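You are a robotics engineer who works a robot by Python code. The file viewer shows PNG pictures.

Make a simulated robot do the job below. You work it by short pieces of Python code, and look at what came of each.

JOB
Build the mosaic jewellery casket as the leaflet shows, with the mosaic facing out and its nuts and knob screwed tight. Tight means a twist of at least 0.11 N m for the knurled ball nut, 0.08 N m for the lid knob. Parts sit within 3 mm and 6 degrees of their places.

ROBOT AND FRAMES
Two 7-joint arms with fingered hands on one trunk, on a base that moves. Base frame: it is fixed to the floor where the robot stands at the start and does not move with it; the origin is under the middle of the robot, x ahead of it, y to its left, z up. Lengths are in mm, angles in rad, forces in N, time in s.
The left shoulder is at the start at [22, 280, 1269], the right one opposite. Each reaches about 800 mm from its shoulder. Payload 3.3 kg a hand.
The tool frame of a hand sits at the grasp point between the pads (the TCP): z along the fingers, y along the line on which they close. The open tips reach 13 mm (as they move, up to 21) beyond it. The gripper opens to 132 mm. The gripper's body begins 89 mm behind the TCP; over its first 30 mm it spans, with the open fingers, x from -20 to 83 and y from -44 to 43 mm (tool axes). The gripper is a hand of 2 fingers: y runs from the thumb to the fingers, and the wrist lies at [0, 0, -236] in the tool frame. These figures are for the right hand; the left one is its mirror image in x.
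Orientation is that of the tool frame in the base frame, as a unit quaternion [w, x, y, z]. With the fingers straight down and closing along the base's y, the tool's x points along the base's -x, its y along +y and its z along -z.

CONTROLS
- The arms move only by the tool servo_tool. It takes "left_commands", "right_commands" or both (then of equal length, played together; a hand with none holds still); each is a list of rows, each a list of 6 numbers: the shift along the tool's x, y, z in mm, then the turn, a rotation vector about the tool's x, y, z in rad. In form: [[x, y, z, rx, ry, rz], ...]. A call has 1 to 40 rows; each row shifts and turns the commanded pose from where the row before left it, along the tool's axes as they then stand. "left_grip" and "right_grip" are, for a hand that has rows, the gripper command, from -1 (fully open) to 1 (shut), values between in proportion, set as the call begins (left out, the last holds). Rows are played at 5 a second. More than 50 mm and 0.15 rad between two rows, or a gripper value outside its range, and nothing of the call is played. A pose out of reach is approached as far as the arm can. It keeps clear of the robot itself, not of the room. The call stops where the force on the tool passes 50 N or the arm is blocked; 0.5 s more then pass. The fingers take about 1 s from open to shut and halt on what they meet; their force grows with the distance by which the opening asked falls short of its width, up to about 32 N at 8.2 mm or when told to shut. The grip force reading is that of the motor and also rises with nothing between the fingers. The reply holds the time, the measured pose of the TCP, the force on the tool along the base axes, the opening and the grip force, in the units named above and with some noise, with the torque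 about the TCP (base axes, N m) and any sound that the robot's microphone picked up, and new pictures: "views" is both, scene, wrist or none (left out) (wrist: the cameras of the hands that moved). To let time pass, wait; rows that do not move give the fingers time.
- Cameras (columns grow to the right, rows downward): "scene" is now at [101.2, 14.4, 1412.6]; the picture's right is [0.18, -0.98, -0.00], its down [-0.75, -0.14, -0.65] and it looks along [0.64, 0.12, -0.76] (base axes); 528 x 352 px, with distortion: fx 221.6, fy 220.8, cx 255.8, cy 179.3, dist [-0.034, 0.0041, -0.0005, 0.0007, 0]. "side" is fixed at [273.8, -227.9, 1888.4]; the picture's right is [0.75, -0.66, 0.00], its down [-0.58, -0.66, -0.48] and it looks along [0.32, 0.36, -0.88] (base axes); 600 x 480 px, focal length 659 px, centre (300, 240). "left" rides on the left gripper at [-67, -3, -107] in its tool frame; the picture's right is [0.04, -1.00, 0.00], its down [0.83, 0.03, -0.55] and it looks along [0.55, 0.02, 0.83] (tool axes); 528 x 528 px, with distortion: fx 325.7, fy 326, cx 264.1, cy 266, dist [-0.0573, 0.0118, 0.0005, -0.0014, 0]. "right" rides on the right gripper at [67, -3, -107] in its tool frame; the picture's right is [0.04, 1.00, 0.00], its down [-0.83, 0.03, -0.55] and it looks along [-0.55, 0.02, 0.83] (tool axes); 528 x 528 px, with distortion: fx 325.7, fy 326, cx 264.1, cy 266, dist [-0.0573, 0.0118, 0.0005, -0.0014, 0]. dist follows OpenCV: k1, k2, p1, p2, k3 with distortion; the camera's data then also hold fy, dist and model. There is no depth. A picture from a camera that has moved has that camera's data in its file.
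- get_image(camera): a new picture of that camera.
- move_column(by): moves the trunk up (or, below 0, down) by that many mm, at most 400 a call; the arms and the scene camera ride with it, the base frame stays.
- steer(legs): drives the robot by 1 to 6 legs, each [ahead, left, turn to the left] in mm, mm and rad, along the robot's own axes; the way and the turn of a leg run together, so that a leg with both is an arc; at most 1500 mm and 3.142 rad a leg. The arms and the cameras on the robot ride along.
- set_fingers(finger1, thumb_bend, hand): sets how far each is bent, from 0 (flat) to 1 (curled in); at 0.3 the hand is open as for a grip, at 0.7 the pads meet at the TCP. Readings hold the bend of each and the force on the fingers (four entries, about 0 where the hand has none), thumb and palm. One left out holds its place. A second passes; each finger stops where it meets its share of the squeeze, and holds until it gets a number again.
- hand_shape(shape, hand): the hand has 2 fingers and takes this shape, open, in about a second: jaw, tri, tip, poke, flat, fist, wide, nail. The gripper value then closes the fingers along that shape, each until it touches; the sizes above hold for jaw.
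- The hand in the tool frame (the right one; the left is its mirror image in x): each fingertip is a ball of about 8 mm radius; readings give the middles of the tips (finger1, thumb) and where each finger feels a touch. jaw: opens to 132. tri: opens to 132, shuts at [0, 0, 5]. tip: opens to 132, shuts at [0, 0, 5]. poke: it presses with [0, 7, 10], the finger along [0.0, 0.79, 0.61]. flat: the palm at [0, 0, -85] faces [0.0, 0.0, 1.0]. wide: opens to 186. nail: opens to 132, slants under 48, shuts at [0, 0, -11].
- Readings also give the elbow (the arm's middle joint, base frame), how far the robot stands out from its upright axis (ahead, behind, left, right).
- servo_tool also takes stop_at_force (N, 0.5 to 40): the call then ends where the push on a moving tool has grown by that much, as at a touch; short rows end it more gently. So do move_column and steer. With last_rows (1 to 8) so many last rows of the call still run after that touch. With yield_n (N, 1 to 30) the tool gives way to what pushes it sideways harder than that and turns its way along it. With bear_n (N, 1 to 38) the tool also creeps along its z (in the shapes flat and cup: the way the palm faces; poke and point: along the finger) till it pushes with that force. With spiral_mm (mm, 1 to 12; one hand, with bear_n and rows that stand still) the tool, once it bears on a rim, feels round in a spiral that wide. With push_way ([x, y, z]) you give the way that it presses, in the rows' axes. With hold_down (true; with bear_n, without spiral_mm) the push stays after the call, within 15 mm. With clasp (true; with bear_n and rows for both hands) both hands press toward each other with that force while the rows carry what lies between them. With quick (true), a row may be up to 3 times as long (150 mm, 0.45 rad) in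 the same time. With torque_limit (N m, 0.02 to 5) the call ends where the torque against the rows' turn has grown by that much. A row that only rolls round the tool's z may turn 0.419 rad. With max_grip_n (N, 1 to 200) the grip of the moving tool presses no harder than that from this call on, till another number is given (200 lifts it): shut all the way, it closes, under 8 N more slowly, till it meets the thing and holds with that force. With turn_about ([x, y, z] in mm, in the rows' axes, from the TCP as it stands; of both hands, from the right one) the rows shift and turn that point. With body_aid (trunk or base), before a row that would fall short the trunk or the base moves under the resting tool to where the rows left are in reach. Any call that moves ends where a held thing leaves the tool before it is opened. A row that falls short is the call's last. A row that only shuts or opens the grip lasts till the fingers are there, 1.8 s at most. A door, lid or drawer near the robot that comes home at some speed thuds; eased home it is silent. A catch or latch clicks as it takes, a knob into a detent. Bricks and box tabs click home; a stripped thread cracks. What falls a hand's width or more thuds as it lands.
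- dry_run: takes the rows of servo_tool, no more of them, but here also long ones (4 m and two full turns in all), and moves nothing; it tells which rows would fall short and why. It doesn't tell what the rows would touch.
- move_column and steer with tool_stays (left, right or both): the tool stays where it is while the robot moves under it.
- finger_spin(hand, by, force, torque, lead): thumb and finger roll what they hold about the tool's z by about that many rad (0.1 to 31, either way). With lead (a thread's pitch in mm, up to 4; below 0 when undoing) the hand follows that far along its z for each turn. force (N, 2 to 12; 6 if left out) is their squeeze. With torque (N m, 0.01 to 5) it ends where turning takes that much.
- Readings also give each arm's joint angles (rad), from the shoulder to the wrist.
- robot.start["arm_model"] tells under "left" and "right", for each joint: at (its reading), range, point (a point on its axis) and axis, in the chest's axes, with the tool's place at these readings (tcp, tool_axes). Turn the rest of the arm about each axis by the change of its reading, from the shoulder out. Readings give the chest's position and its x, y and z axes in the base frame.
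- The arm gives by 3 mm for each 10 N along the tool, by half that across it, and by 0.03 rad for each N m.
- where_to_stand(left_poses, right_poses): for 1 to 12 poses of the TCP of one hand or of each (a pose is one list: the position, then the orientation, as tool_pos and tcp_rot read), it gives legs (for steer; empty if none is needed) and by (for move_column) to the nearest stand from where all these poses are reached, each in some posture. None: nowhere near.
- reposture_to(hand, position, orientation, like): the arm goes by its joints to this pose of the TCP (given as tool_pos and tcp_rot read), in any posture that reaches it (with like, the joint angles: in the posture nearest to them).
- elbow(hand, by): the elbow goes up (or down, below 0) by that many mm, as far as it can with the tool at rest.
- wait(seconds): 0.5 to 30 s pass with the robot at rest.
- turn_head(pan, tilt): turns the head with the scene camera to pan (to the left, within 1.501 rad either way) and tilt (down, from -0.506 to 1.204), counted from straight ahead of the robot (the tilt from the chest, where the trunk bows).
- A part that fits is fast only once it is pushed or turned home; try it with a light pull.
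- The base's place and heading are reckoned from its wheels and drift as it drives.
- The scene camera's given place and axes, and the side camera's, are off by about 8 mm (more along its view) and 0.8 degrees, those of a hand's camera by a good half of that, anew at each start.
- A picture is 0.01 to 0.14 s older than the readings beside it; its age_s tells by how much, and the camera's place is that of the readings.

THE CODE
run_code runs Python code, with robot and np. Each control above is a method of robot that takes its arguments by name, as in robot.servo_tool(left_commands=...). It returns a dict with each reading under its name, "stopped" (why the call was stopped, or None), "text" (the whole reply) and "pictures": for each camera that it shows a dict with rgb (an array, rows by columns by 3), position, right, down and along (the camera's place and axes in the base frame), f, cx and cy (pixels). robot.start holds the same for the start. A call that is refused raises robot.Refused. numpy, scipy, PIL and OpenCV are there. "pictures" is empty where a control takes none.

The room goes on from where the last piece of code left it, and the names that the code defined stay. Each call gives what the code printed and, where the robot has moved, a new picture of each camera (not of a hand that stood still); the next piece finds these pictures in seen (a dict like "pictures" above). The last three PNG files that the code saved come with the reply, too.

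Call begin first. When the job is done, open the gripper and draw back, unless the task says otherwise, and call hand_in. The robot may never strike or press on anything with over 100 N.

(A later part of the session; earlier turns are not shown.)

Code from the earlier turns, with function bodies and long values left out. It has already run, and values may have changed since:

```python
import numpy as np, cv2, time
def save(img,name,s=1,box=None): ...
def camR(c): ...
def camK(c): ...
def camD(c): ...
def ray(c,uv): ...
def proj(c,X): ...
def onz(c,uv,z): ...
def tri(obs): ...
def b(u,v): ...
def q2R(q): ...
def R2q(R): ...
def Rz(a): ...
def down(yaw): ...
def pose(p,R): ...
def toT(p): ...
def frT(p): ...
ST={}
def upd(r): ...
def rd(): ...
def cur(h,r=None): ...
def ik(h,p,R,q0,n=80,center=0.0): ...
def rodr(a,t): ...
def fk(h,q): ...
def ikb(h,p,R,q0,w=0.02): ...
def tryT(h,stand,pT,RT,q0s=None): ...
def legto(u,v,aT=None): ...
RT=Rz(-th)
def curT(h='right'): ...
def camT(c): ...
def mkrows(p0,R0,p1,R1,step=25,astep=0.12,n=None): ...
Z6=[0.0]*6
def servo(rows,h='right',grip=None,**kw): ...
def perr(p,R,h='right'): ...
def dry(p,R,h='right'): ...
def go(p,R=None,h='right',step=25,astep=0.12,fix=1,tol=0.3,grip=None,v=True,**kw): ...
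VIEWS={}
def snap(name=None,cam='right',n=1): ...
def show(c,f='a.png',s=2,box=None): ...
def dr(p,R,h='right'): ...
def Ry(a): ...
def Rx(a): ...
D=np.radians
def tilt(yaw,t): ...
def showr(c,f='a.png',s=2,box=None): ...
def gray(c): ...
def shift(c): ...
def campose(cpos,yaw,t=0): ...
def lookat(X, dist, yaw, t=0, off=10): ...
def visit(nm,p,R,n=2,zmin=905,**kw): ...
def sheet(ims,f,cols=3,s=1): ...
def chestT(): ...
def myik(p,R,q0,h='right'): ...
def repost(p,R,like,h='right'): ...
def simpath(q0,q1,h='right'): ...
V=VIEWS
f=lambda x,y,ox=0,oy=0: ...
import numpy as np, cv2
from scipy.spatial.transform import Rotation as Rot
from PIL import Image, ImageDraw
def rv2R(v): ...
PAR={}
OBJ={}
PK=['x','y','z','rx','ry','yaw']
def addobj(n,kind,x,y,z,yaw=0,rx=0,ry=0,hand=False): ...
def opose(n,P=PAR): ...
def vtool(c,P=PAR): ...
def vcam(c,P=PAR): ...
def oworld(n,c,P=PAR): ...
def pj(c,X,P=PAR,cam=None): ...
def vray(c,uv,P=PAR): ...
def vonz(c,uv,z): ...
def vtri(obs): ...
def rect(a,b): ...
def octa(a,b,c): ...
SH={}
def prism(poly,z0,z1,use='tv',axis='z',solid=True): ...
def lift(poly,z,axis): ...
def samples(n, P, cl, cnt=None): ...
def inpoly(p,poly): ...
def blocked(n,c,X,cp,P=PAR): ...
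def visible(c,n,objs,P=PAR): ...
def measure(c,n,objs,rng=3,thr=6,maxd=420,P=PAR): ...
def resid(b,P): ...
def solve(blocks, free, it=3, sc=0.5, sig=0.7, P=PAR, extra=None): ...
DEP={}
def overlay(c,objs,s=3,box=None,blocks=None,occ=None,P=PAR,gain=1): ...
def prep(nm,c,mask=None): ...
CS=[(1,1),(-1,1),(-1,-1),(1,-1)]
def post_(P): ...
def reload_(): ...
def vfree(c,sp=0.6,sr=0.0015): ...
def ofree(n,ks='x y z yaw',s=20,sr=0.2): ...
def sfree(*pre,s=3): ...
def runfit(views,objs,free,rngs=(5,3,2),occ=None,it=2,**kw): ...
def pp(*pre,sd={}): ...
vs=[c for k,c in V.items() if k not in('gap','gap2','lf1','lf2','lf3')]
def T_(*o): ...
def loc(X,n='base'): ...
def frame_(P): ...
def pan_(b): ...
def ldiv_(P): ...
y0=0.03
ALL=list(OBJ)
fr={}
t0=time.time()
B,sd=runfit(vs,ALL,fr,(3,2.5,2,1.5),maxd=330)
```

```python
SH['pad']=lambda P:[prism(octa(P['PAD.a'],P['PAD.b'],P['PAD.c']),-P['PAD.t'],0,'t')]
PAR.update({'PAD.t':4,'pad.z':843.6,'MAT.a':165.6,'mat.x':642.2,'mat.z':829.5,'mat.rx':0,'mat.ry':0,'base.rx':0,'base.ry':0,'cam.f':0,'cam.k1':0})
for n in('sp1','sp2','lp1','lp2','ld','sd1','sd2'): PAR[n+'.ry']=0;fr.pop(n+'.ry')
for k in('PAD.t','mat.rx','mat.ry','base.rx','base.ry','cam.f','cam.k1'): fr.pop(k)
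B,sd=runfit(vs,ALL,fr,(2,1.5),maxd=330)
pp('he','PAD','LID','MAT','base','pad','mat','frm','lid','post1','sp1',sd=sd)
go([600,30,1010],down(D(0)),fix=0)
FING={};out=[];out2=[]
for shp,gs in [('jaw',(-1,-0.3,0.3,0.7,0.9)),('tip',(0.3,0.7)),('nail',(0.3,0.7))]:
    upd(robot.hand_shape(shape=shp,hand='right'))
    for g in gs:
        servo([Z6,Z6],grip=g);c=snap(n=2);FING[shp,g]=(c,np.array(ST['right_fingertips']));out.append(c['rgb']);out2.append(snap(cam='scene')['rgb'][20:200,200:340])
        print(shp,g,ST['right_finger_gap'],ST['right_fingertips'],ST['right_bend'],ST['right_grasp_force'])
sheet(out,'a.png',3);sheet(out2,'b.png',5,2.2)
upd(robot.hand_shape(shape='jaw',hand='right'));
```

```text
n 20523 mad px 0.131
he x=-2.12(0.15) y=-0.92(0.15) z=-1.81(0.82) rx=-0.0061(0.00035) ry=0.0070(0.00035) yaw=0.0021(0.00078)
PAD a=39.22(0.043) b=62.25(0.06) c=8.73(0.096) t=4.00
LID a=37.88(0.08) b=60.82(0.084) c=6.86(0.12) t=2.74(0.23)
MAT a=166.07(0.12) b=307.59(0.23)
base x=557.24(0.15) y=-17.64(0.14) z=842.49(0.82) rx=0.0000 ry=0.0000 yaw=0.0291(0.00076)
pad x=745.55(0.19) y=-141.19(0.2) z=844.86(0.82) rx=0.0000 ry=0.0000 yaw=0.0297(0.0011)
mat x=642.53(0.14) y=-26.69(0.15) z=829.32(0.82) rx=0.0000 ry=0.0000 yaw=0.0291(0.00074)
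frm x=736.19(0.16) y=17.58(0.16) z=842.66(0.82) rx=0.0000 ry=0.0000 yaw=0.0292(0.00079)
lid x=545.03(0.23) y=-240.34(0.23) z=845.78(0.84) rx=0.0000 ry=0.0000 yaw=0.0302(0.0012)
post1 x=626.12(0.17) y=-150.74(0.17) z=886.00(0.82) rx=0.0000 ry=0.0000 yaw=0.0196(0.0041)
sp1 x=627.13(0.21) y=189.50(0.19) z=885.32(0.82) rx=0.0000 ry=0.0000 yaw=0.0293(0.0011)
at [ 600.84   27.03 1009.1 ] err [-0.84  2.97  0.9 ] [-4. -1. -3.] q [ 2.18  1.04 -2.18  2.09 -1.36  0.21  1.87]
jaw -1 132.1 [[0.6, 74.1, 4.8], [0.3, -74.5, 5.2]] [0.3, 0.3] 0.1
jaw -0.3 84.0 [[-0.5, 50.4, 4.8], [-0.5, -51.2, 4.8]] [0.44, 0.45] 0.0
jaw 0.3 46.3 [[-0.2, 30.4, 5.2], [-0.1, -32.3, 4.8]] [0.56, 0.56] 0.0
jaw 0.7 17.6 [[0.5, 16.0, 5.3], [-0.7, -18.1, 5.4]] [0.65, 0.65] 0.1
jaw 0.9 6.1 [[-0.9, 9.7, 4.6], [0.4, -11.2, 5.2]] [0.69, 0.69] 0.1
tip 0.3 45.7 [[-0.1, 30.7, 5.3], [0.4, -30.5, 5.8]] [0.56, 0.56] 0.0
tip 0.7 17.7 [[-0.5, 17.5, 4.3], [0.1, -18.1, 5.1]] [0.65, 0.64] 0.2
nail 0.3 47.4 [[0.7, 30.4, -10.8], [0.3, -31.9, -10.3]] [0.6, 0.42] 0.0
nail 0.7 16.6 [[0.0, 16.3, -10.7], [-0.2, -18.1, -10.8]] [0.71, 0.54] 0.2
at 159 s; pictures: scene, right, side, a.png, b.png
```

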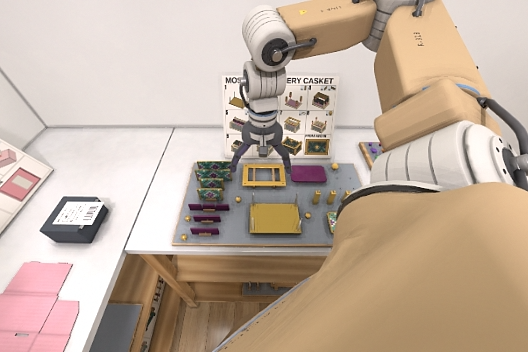

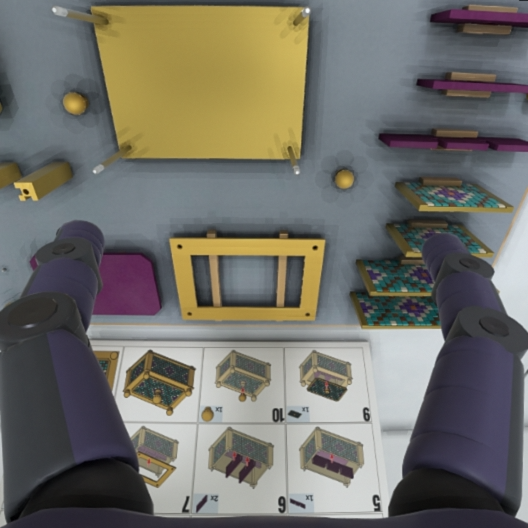

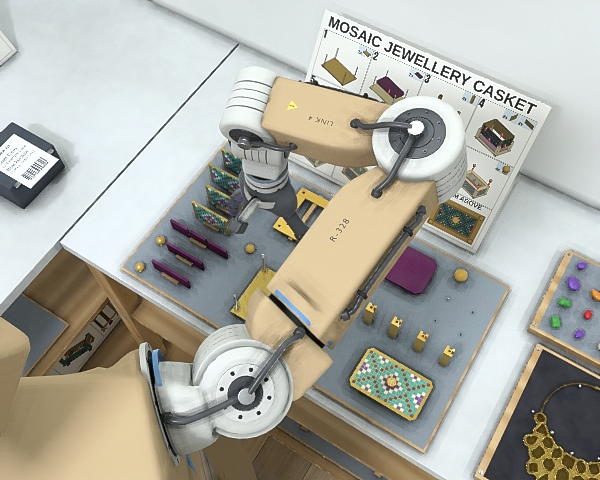

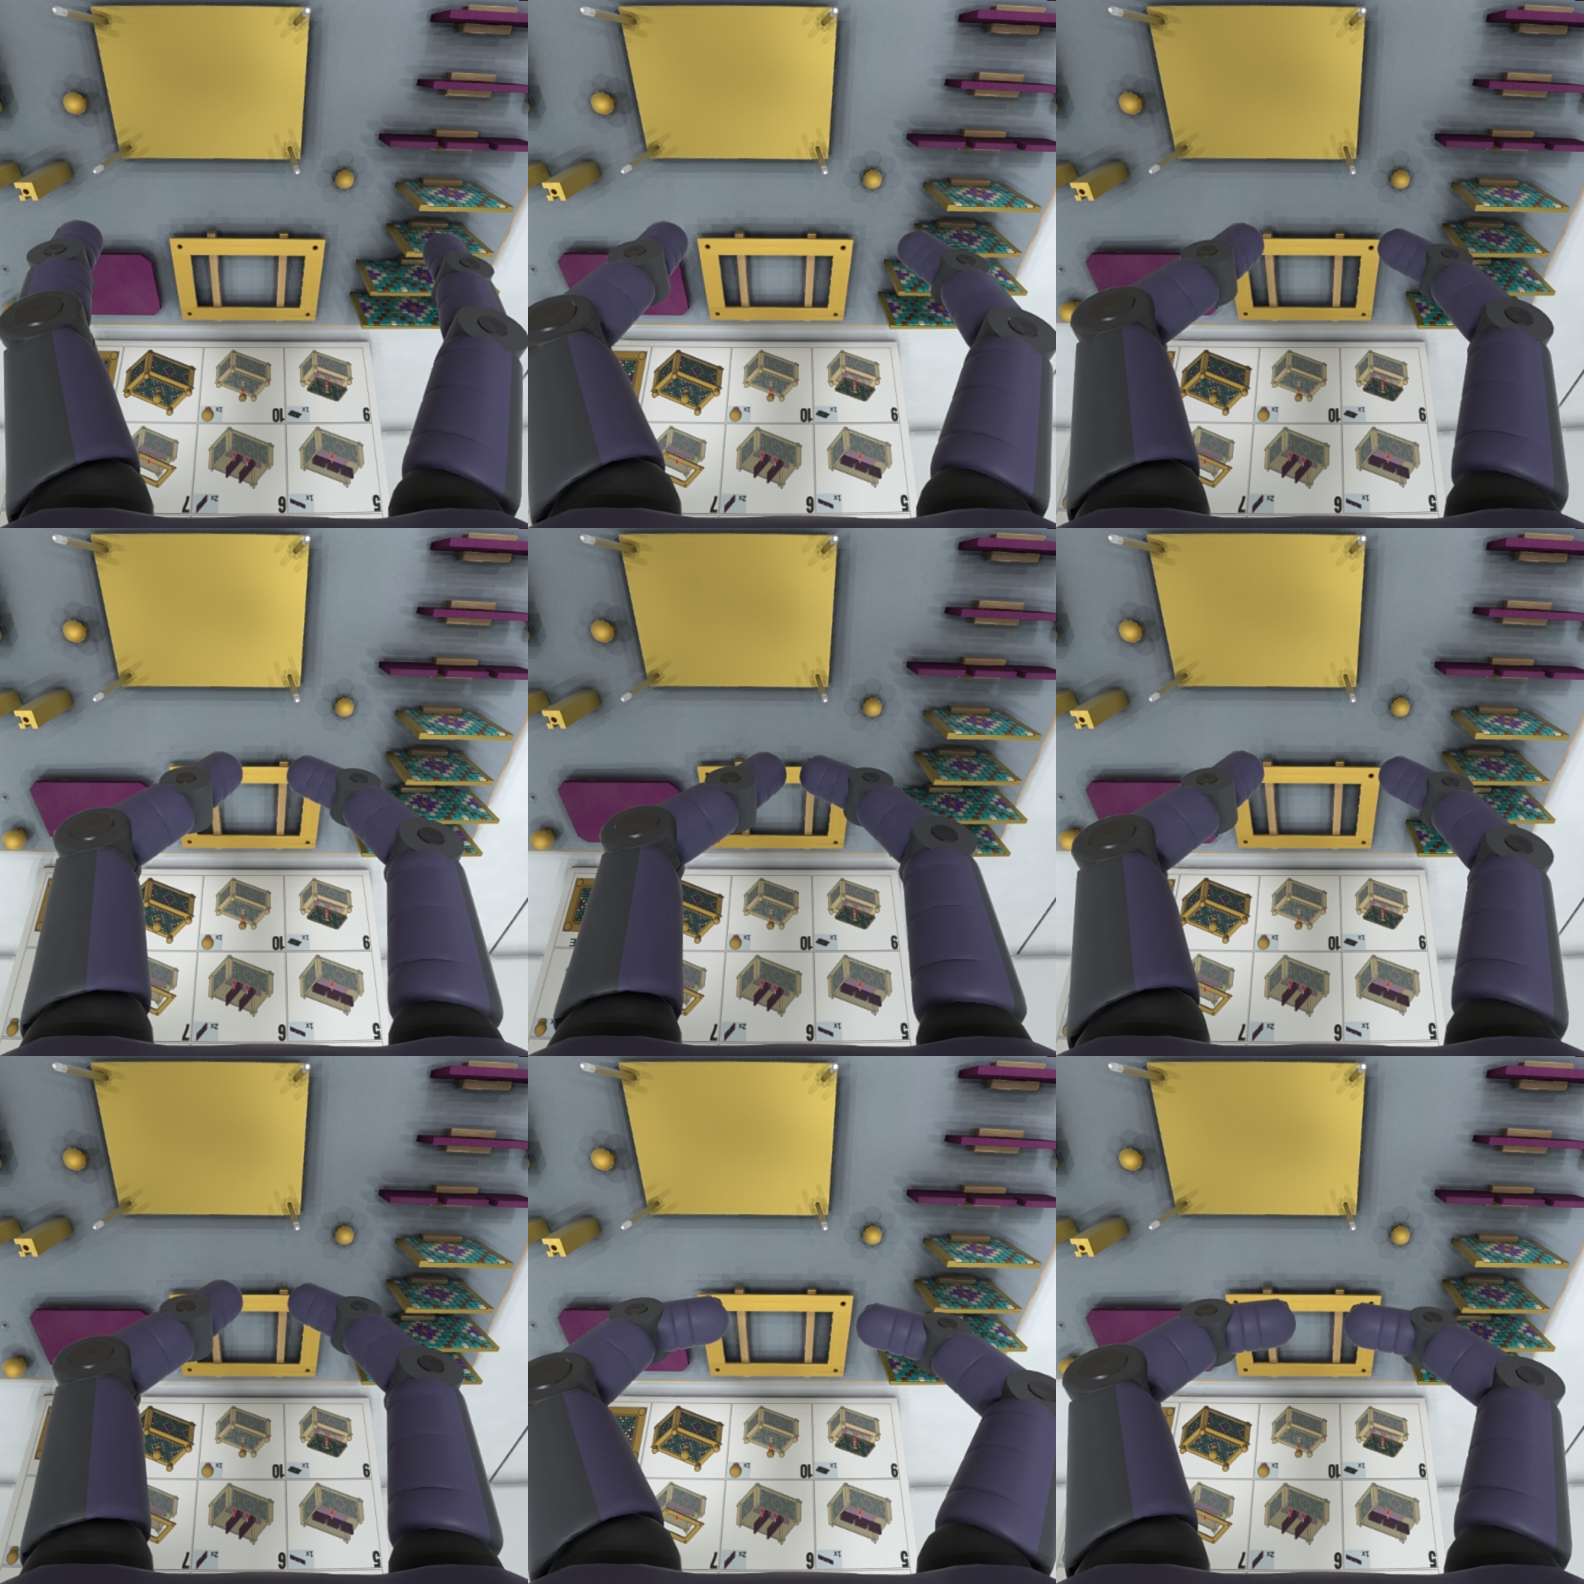

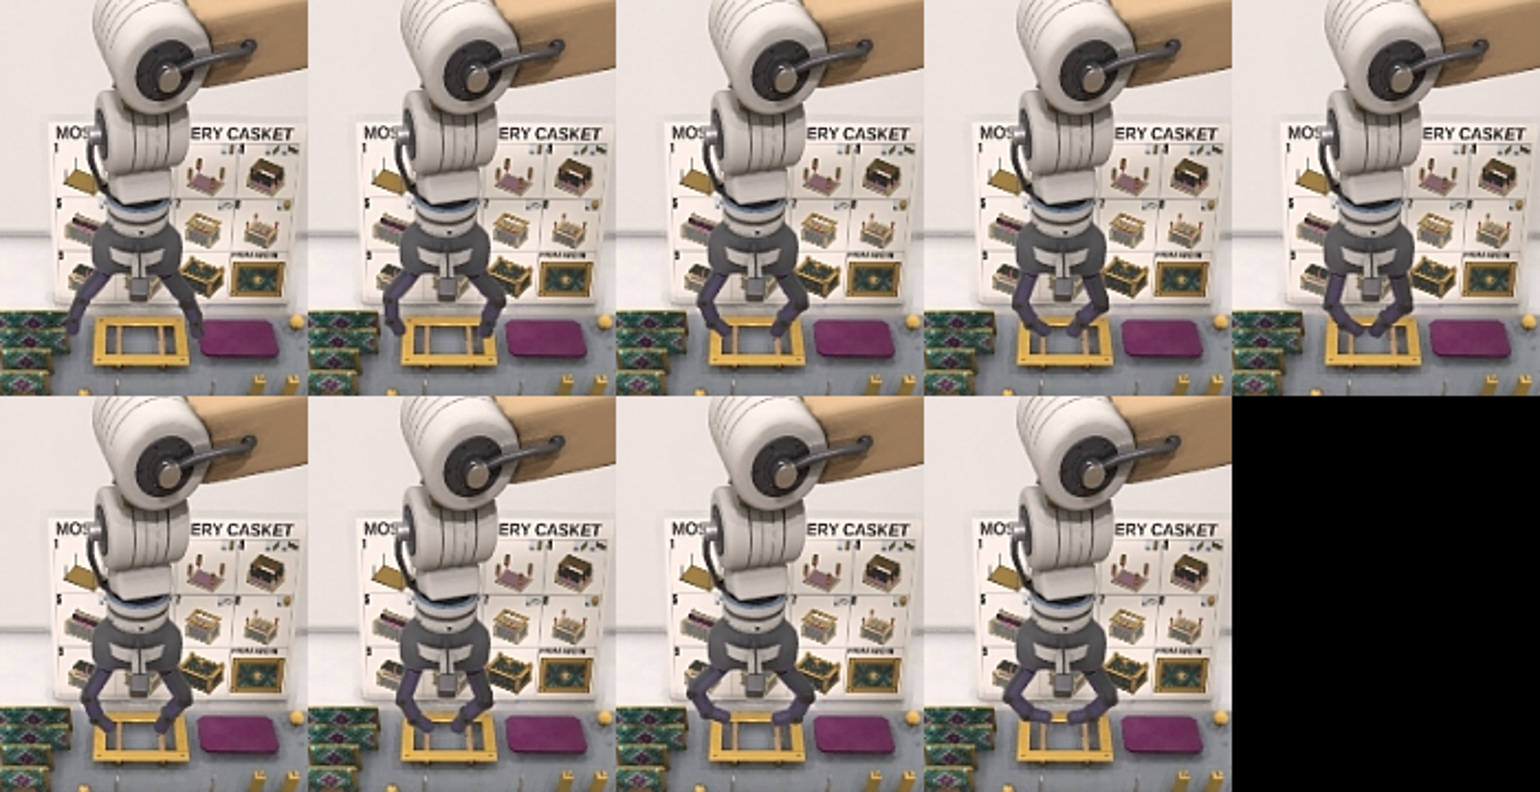

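```python
def toolray(uv):
    c=dict(V['cal0']);c['name']='none';c['tp0']=np.zeros(3);c['tR0']=np.eye(3);return vray(c,uv)
def toolx(uv,x):
    o,d=toolray(uv);return o+d*(x-o[0])/d[0]
CT=dict(V['cal0']);CT.update(name='none',tp0=np.zeros(3),tR0=np.eye(3))
out=[]
for key,box in [(('jaw',0.9),(40,200,500,380)),(('jaw',0.7),(40,200,500,380)),(('jaw',-0.3),(0,200,528,380))]:
    c,tips=FING[key];s=1580/(box[2]-box[0])
    im=Image.fromarray(np.clip(c['rgb']*1.6,0,255).astype(np.uint8)).crop(box);im=im.resize((1580,int(im.height*s)),Image.BICUBIC);d_=ImageDraw.Draw(im)
    cp=vcam(CT)[0]
    for t in tips:
        t=np.array([0,t[1],5.]);d=cp-t;d/=np.linalg.norm(d);e1=np.cross(d,[1,0,0]);e1/=np.linalg.norm(e1);e2=np.cross(d,e1);a=np.arange(40)*np.pi/20
        for q in (pj(CT,t+8*(np.outer(np.cos(a),e1)+np.outer(np.sin(a),e2)))+.5-box[:2])*s: d_.ellipse([q[0]-1,q[1]-1,q[0]+1,q[1]+1],fill=(255,0,0))
    out.append(np.array(im))
save(np.vstack(out),'a.png')
for n,uv in [('th pip',(107,295)),('th dip',(202,249)),('f dip',(343,250)),('f pip',(413,309))]:
    print(n,[toolx(uv,x).round(1) for x in(8,10,12)])
```

```text
th pip [array([  8. , -44.6, -38.6]), array([ 10. , -43.2, -41.1]), array([ 12. , -41.8, -43.5])]
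th dip [array([  8. , -22.4, -12.2]), array([ 10. , -21.8, -15.6]), array([ 12. , -21.1, -19. ])]
f dip [array([ 8. , 26.8, -9.9]), array([ 10. ,  25.8, -13.3]), array([ 12. ,  24.7, -16.8])]
f pip [array([  8. ,  39.9, -41.2]), array([ 10. ,  38.4, -43.6]), array([ 12. ,  36.9, -46. ])]
at 159 s; pictures: a.png
```

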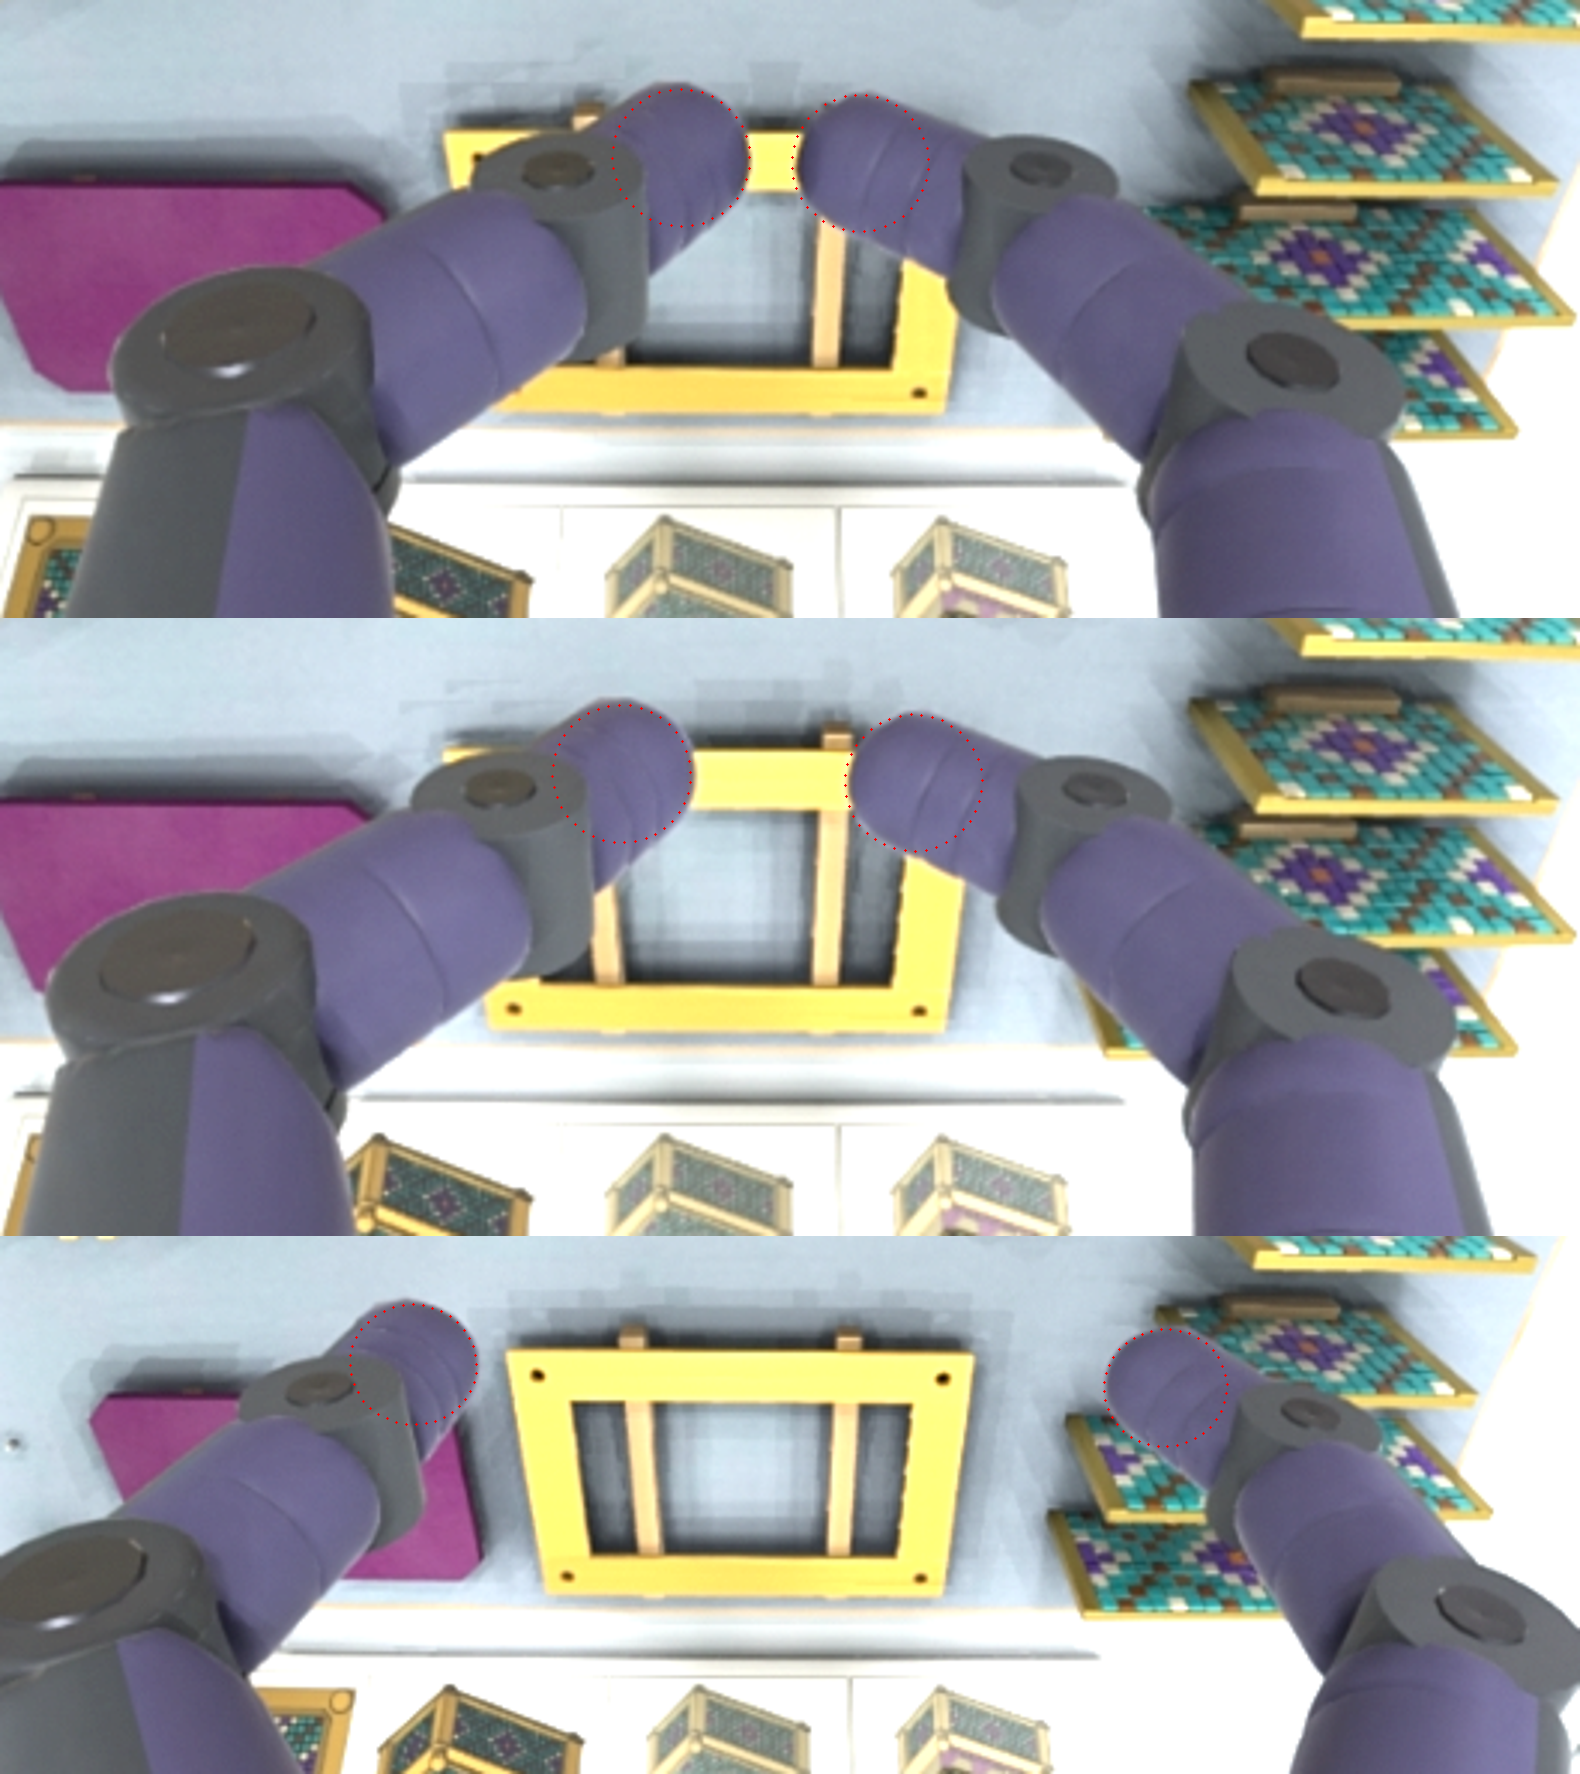

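```python
_w=np.array([10.4,17,31.3,50.8,74.3])
_J=np.array([[202,249,107,295,343,250,413,309],[186,249,91,297,359,249,431,308],[156,251,49,306,392,253,464,316],[107,251,17,308,438,259,494,324],[55,251,35,313,470,264,492,327]],float)
def fmask(tips=None):
    tips=np.array(ST['right_fingertips'] if tips is None else tips);m=np.zeros((528,528),np.uint8)
    for t,o,bs in((tips[1],0,(85,510)),(tips[0],4,(452,515))):
        w=abs(t[1]);j=[np.interp(w,_w,_J[:,o+i]) for i in range(4)];tp=pj(CT,np.array([0,t[1],t[2]]))[0]
        sg=1 if o==0 else -1
        ch=[(tp,25),(np.array(j[:2])+[sg*3,14],33),(np.array(j[2:])+[sg*8,22],49),(np.array(bs),72)]
        for (a,ra),(b_,rb) in zip(ch[:-1],ch[1:]):
            for s in np.linspace(0,1,12): cv2.circle(m,tuple(int(x) for x in a*(1-s)+b_*s),int(ra*(1-s)+rb*s),1,-1)
    m[505:]=1;return m>0
sheet([np.where(fmask(FING[k][1])[...,None],FING[k][0]['rgb'],FING[k][0]['rgb']//3) for k in[('jaw',-1),('jaw',-0.3),('jaw',0.3),('jaw',0.9)]],'a.png',2)
STATIC=[n for n in ALL if n!='knob'];HELD=[None];NV=[0]
def look(name=None,objs=None,free=None,n=1,rngs=(3.5,2,1.5),extra=(),maxd=330,v=False):
    c=snap(n=n);NV[0]+=1;nm=name or 'n%d'%NV[0];prep(nm,c,fmask())
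    if name: VIEWS[name]=c
    occ=STATIC+([HELD[0]] if HELD[0] else [])+[e for e in extra if e not in STATIC and e!=HELD[0]]
    fr=vfree(c);fr.update(free or {})
    use=list(STATIC if objs is None else objs);use+=[e for e in extra if e not in use]
    cam=vcam(c)
    use=[o for o in use if o=='mat' or np.linalg.norm(oworld(o,c)[0]-cam[0])<maxd+60]
    occ=[o for o in occ if o!='mat' and np.linalg.norm(oworld(o,c)[0]-cam[0])<maxd+60]
    for rg in rngs:
        B=[b for o in use for b in [measure(c,o,occ,rg,maxd=maxd)] if b]
        sd=solve(B,fr,2,sc=max(0.4,rg/4))
    c['B']=B;c['sd']=sd;c['use']=use;c['occ']=occ
    if v: print({b['n']:(len(b['i']),float(np.median(np.abs(resid(b,PAR))).round(2))) for b in B},'corr',np.array([PAR[c['name']+'.'+k]*(1 if i<3 else 1000) for i,k in enumerate(PK)]))
    global LAST;LAST=c
    return c
def rel(dp,da=(0,0,0),**kw):
    p0,R0=curT();return servo(mkrows(p0,R0,p0+np.array(dp,float),rv2R(np.array(da,float))@R0,kw.pop('step',25),kw.pop('astep',0.12)),**kw)
def verr(c,p,R):
    tp,tR=vtool(c);return np.array(p,float)-tp,Rot.from_matrix(R@tR.T).as_rotvec()
pT=np.array([557,-18,950.]);R=down(D(90)+0.029)
go(pT,R,fix=0)
for i in range(10):
    t0=time.time();c=look(v=i==0);e,a=verr(c,pT,R);print(e,(a*1000).round(1),round(time.time()-t0,1))
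    rel(e*0.7,a*0.7)
```

```text
at [557.87 -17.41 950.3 ] err [-0.87 -0.59 -0.3 ] [-2.  3. -4.] q [ 2.11  1.15 -2.32  2.34 -1.24 -0.03  0.39]
{'base': (314, 0.16), 'frm': (128, 0.11), 'sp1': (88, 0.12), 'sp2': (74, 0.2), 'ld': (82, 0.08), 'sd1': (77, 0.22), 'sd2': (75, 0.1), 'nut3': (29, 0.21), 'mat': (111, 0.06)} corr [-0.74 -0.39 -0.82  0.31  0.74 -0.54]
[ 0.09 -0.19 -1.22] [-3.   1.2 -3.3] 2.5
[-0.06 -0.57 -0.89] [-2.7  1.5 -0.5] 2.5
[-0.28  0.41  0.98] [ 4.5 -6.7  0.8] 2.4
[ 0.11 -0.17 -0.74] [3.5 2.4 0.5] 2.4
[-0.19  0.14  0.31] [3.9 1.7 0.4] 2.4
[ 0.62 -0.34 -0.17] [-4.1  0.5  0.6] 2.6
[0.41 0.03 0.2 ] [-4.8  0.5  0.5] 2.5
[-0.76 -0.21 -0.23] [ 4.8 -1.2  0.6] 2.5
[0.04 0.34 0.36] [-2.4 -2.2  1.3] 2.4
[0.   0.35 0.31] [-4.  -2.3  0.8] 2.4
at 167 s; pictures: scene, right, side, a.png
```

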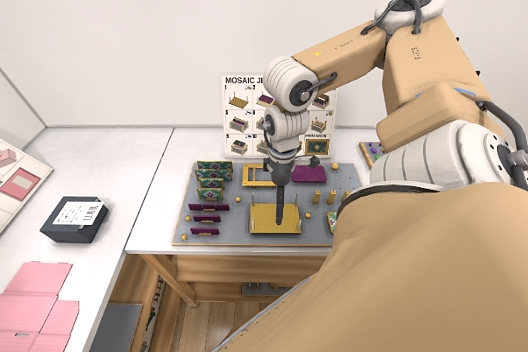

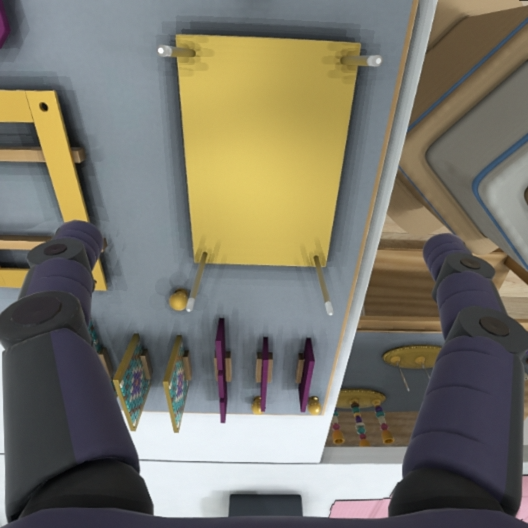

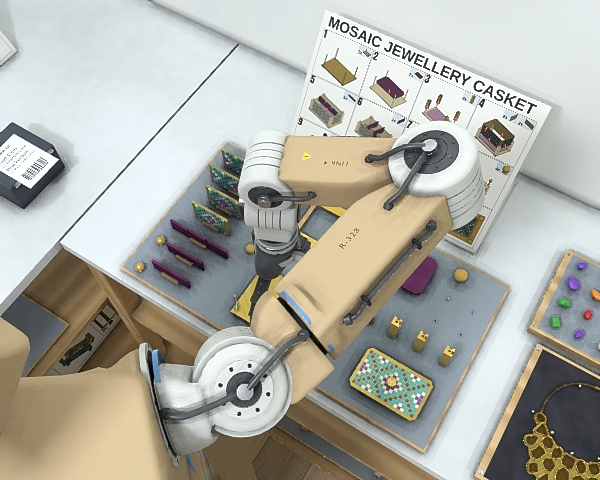

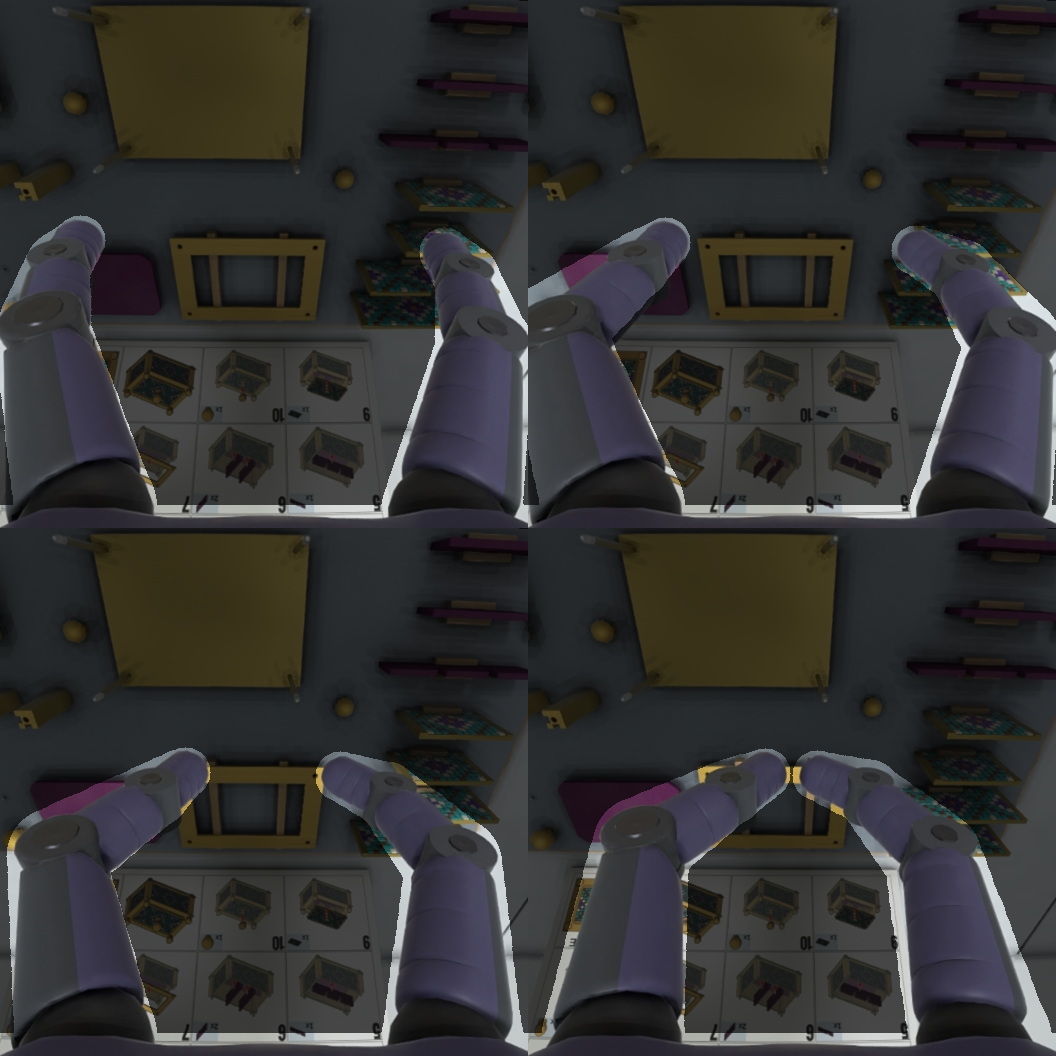

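```python
FH=np.diag([-1.,1,-1])
def setpose(n,p,R):
    z=R[:,2];ax=np.cross([0,0,1.],z);s=np.linalg.norm(ax);rv=ax/s*np.arctan2(s,z[2]) if s>1e-9 else np.zeros(3)
    Y=rv2R(rv).T@R
    for k,v in zip(PK,[*p,rv[0],rv[1],np.arctan2(Y[1,0],Y[0,0])]): PAR[n+'.'+k]=float(v)
def tohand(n,c):
    p,R=opose(n);tp,tR=vtool(c);H=tR@FH;setpose(n,H.T@(p-tp),H.T@R);OBJ[n]['hand']=True;HELD[0]=n
    if n in STATIC: STATIC.remove(n)
def toworld(n,c):
    p,R=oworld(n,c);setpose(n,p,R);OBJ[n]['hand']=False;HELD[0]=None
    if n not in STATIC: STATIC.append(n)
def gv(gap): return float(np.clip(1-gap/66.,-1,1))
def fine(p,R,tol=0.4,tz=0.7,ta=0.008,n=8,g=0.7,v=True,**kw):
    for i in range(n):
        c=look(**kw);e,a=verr(c,p,R)
        if np.linalg.norm(e[:2])<tol and abs(e[2])<tz and np.abs(a).max()<ta: break
        if np.linalg.norm(e)>8: print('fine: far',e);break
        if i<n-1: rel(e*(g if np.linalg.norm(e)<2 else 1),a*0.6)
    if v: print('fine',i,e,(a*1000).round(1))
    return c
def safe(p,R,**kw):
    t=dry(p,R)['text'].split('\n')[0]
    if 'short' in t: raise Exception(t)
    r=go(p,R,fix=0,v=False,**kw)
    if r['stopped']: raise Exception(r['stopped'])
    return r
def info(): print('t',ST['t'],'pos',curT()[0],'F',RT@np.array(ST['right_force']),'gap',ST['right_finger_gap'],'gf',ST['right_grasp_force'],'tips',ST['right_fingertips'],'ff',ST['right_finger forces'],'q',np.array(ST['right_joint angles']),[ (k,ST[k]) for k in ST if 'sound' in k or 'touch' in k])
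def upd(r):
    ST.clear();ST.update({k:v for k,v in r.items() if k!='pictures'}); return r
YW=0.0291
R=down(D(90)+YW);pp_=opose('pad')[0]
safe([pp_[0],pp_[1],940],R,grip=gv(96));safe([pp_[0],pp_[1],875],R)
c=fine([pp_[0],pp_[1],875],R);info()
save(overlay(c,c['use'],2.5),'a.png')
```

```text
fine 7 [-0.25 -0.95 -0.54] [-4.6 -2.9 -0.2]
t 174.7 pos [ 745.6  -140.13  876.1 ] F [-0.07  0.12 -0.4 ] gap 93.2 gf 0.0 tips [[0.4, 55.9, 5.3], [0.2, -55.4, 5.6]] ff [0.0, 0.0, 0.1, 0.1, 0.0, 0.0] q [ 1.76  1.38 -2.21  1.38 -1.11  0.12 -0.69] []
at 175 s; pictures: scene, right, side, a.png
```

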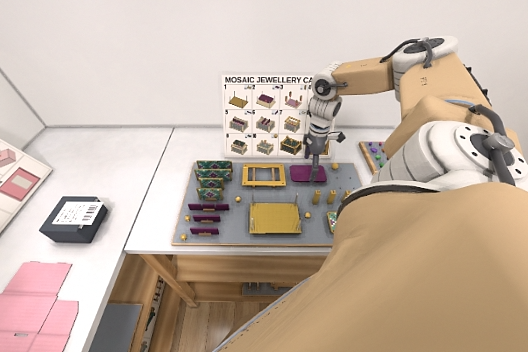

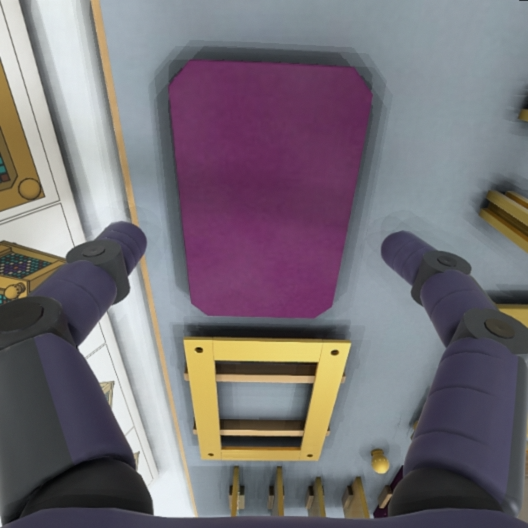

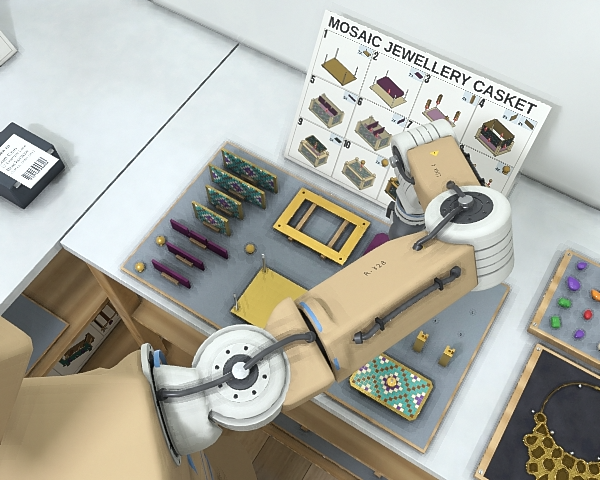

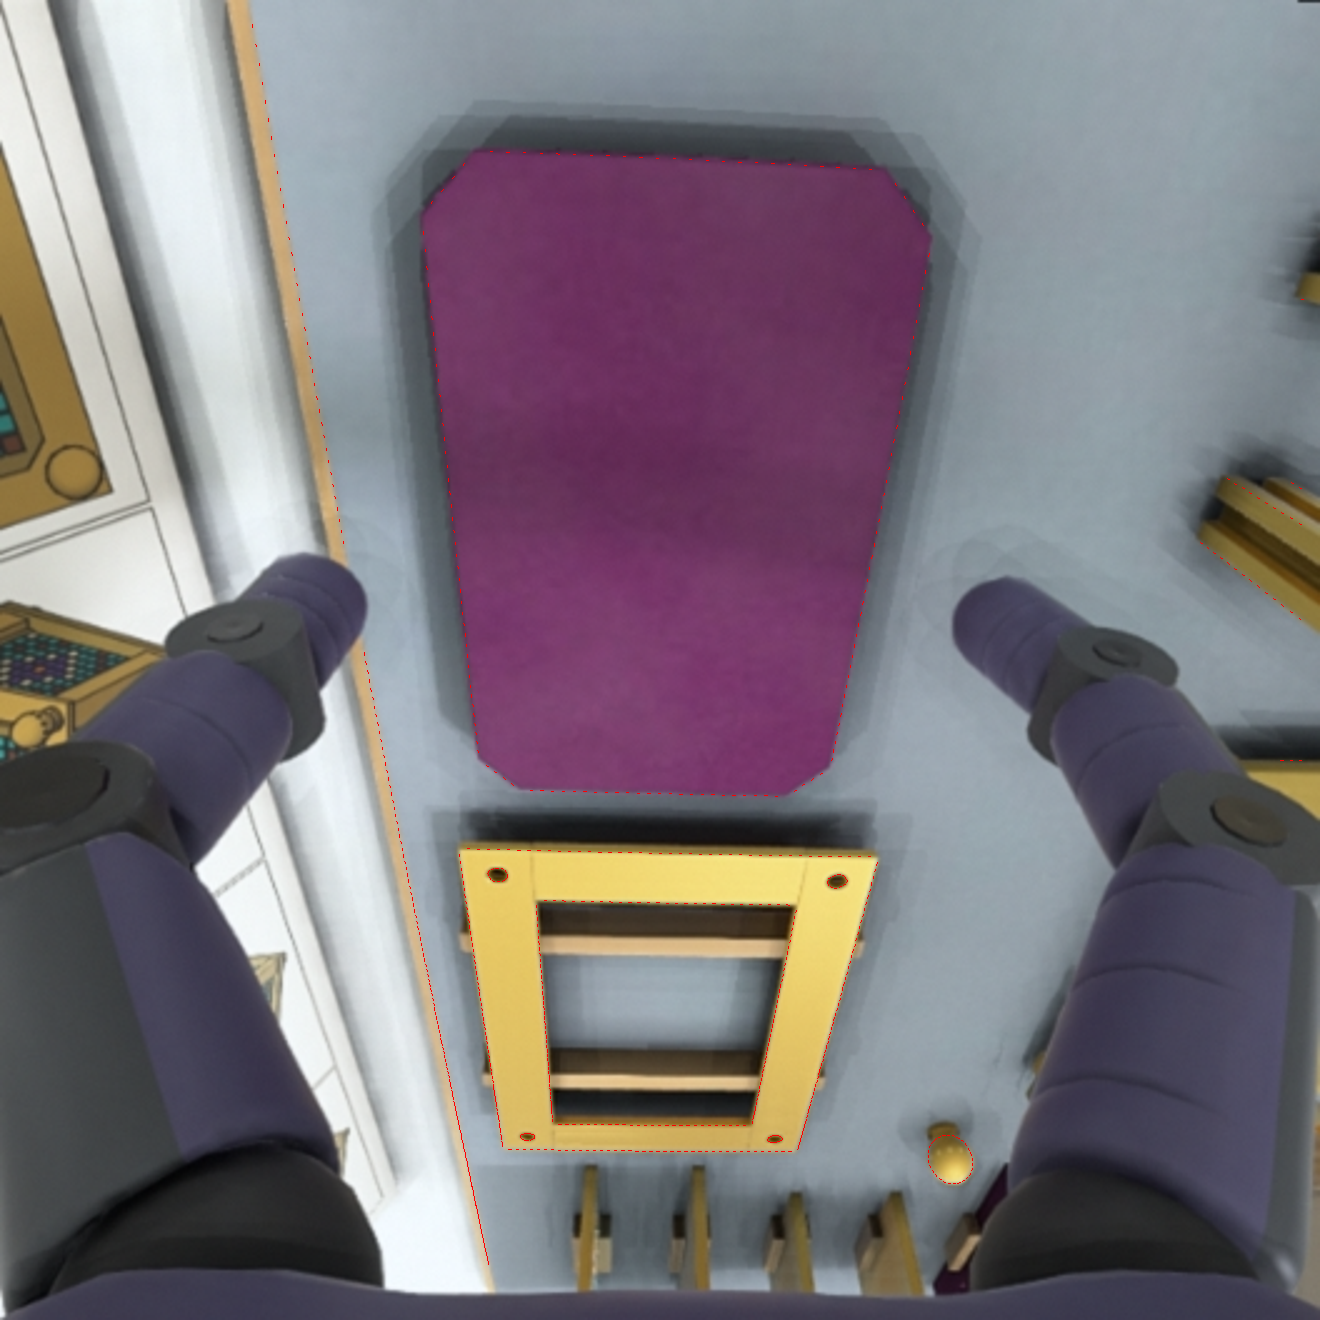

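```python
pT=np.array([pp_[0],pp_[1],849.6])
c=LAST;e,a=verr(c,pT,R);rel(e,a,step=8,stop_at_force=6);info()
for i in range(8):
    c=look();e,a=verr(c,pT,R);print(e,(a*1000).round(1),np.array(ST['right_joint angles'])*1000)
    if np.linalg.norm(e)<0.5: break
    rel(e*0.5)
save(overlay(c,c['use'],2.5),'a.png')
```

```text
t 176.3 pos [ 744.3  -141.73  849.  ] F [-0.48  0.14 -0.1 ] gap 93.2 gf 0.2 tips [[0.4, 55.9, 5.3], [0.2, -55.4, 5.6]] ff [0.0, 0.1, 0.0, 0.1, 0.1, 0.1] q [ 1.66  1.35 -2.23  1.36 -1.    0.13 -0.66] []
[1.19 0.71 0.58] [5.  5.  0.8] [ 1658.  1346. -2227.  1358. -1002.   126.  -660.]
[0.02 0.14 0.65] [4.3 4.6 0.3] [ 1656.  1342. -2227.  1349. -1000.   131.  -663.]
[-0.48 -0.16 -0.45] [ 4.3  4.7 -0. ] [ 1660.  1342. -2225.  1349. -1005.   131.  -663.]
[-0.55 -0.05 -0.45] [4.3 5.3 0.4] [ 1660.  1342. -2225.  1349. -1005.   131.  -663.]
[-0.17 -0.07 -0.37] [4.5 5.3 0.4] [ 1660.  1342. -2225.  1353. -1005.   129.  -661.]
at 178 s; pictures: scene, right, side, a.png
```

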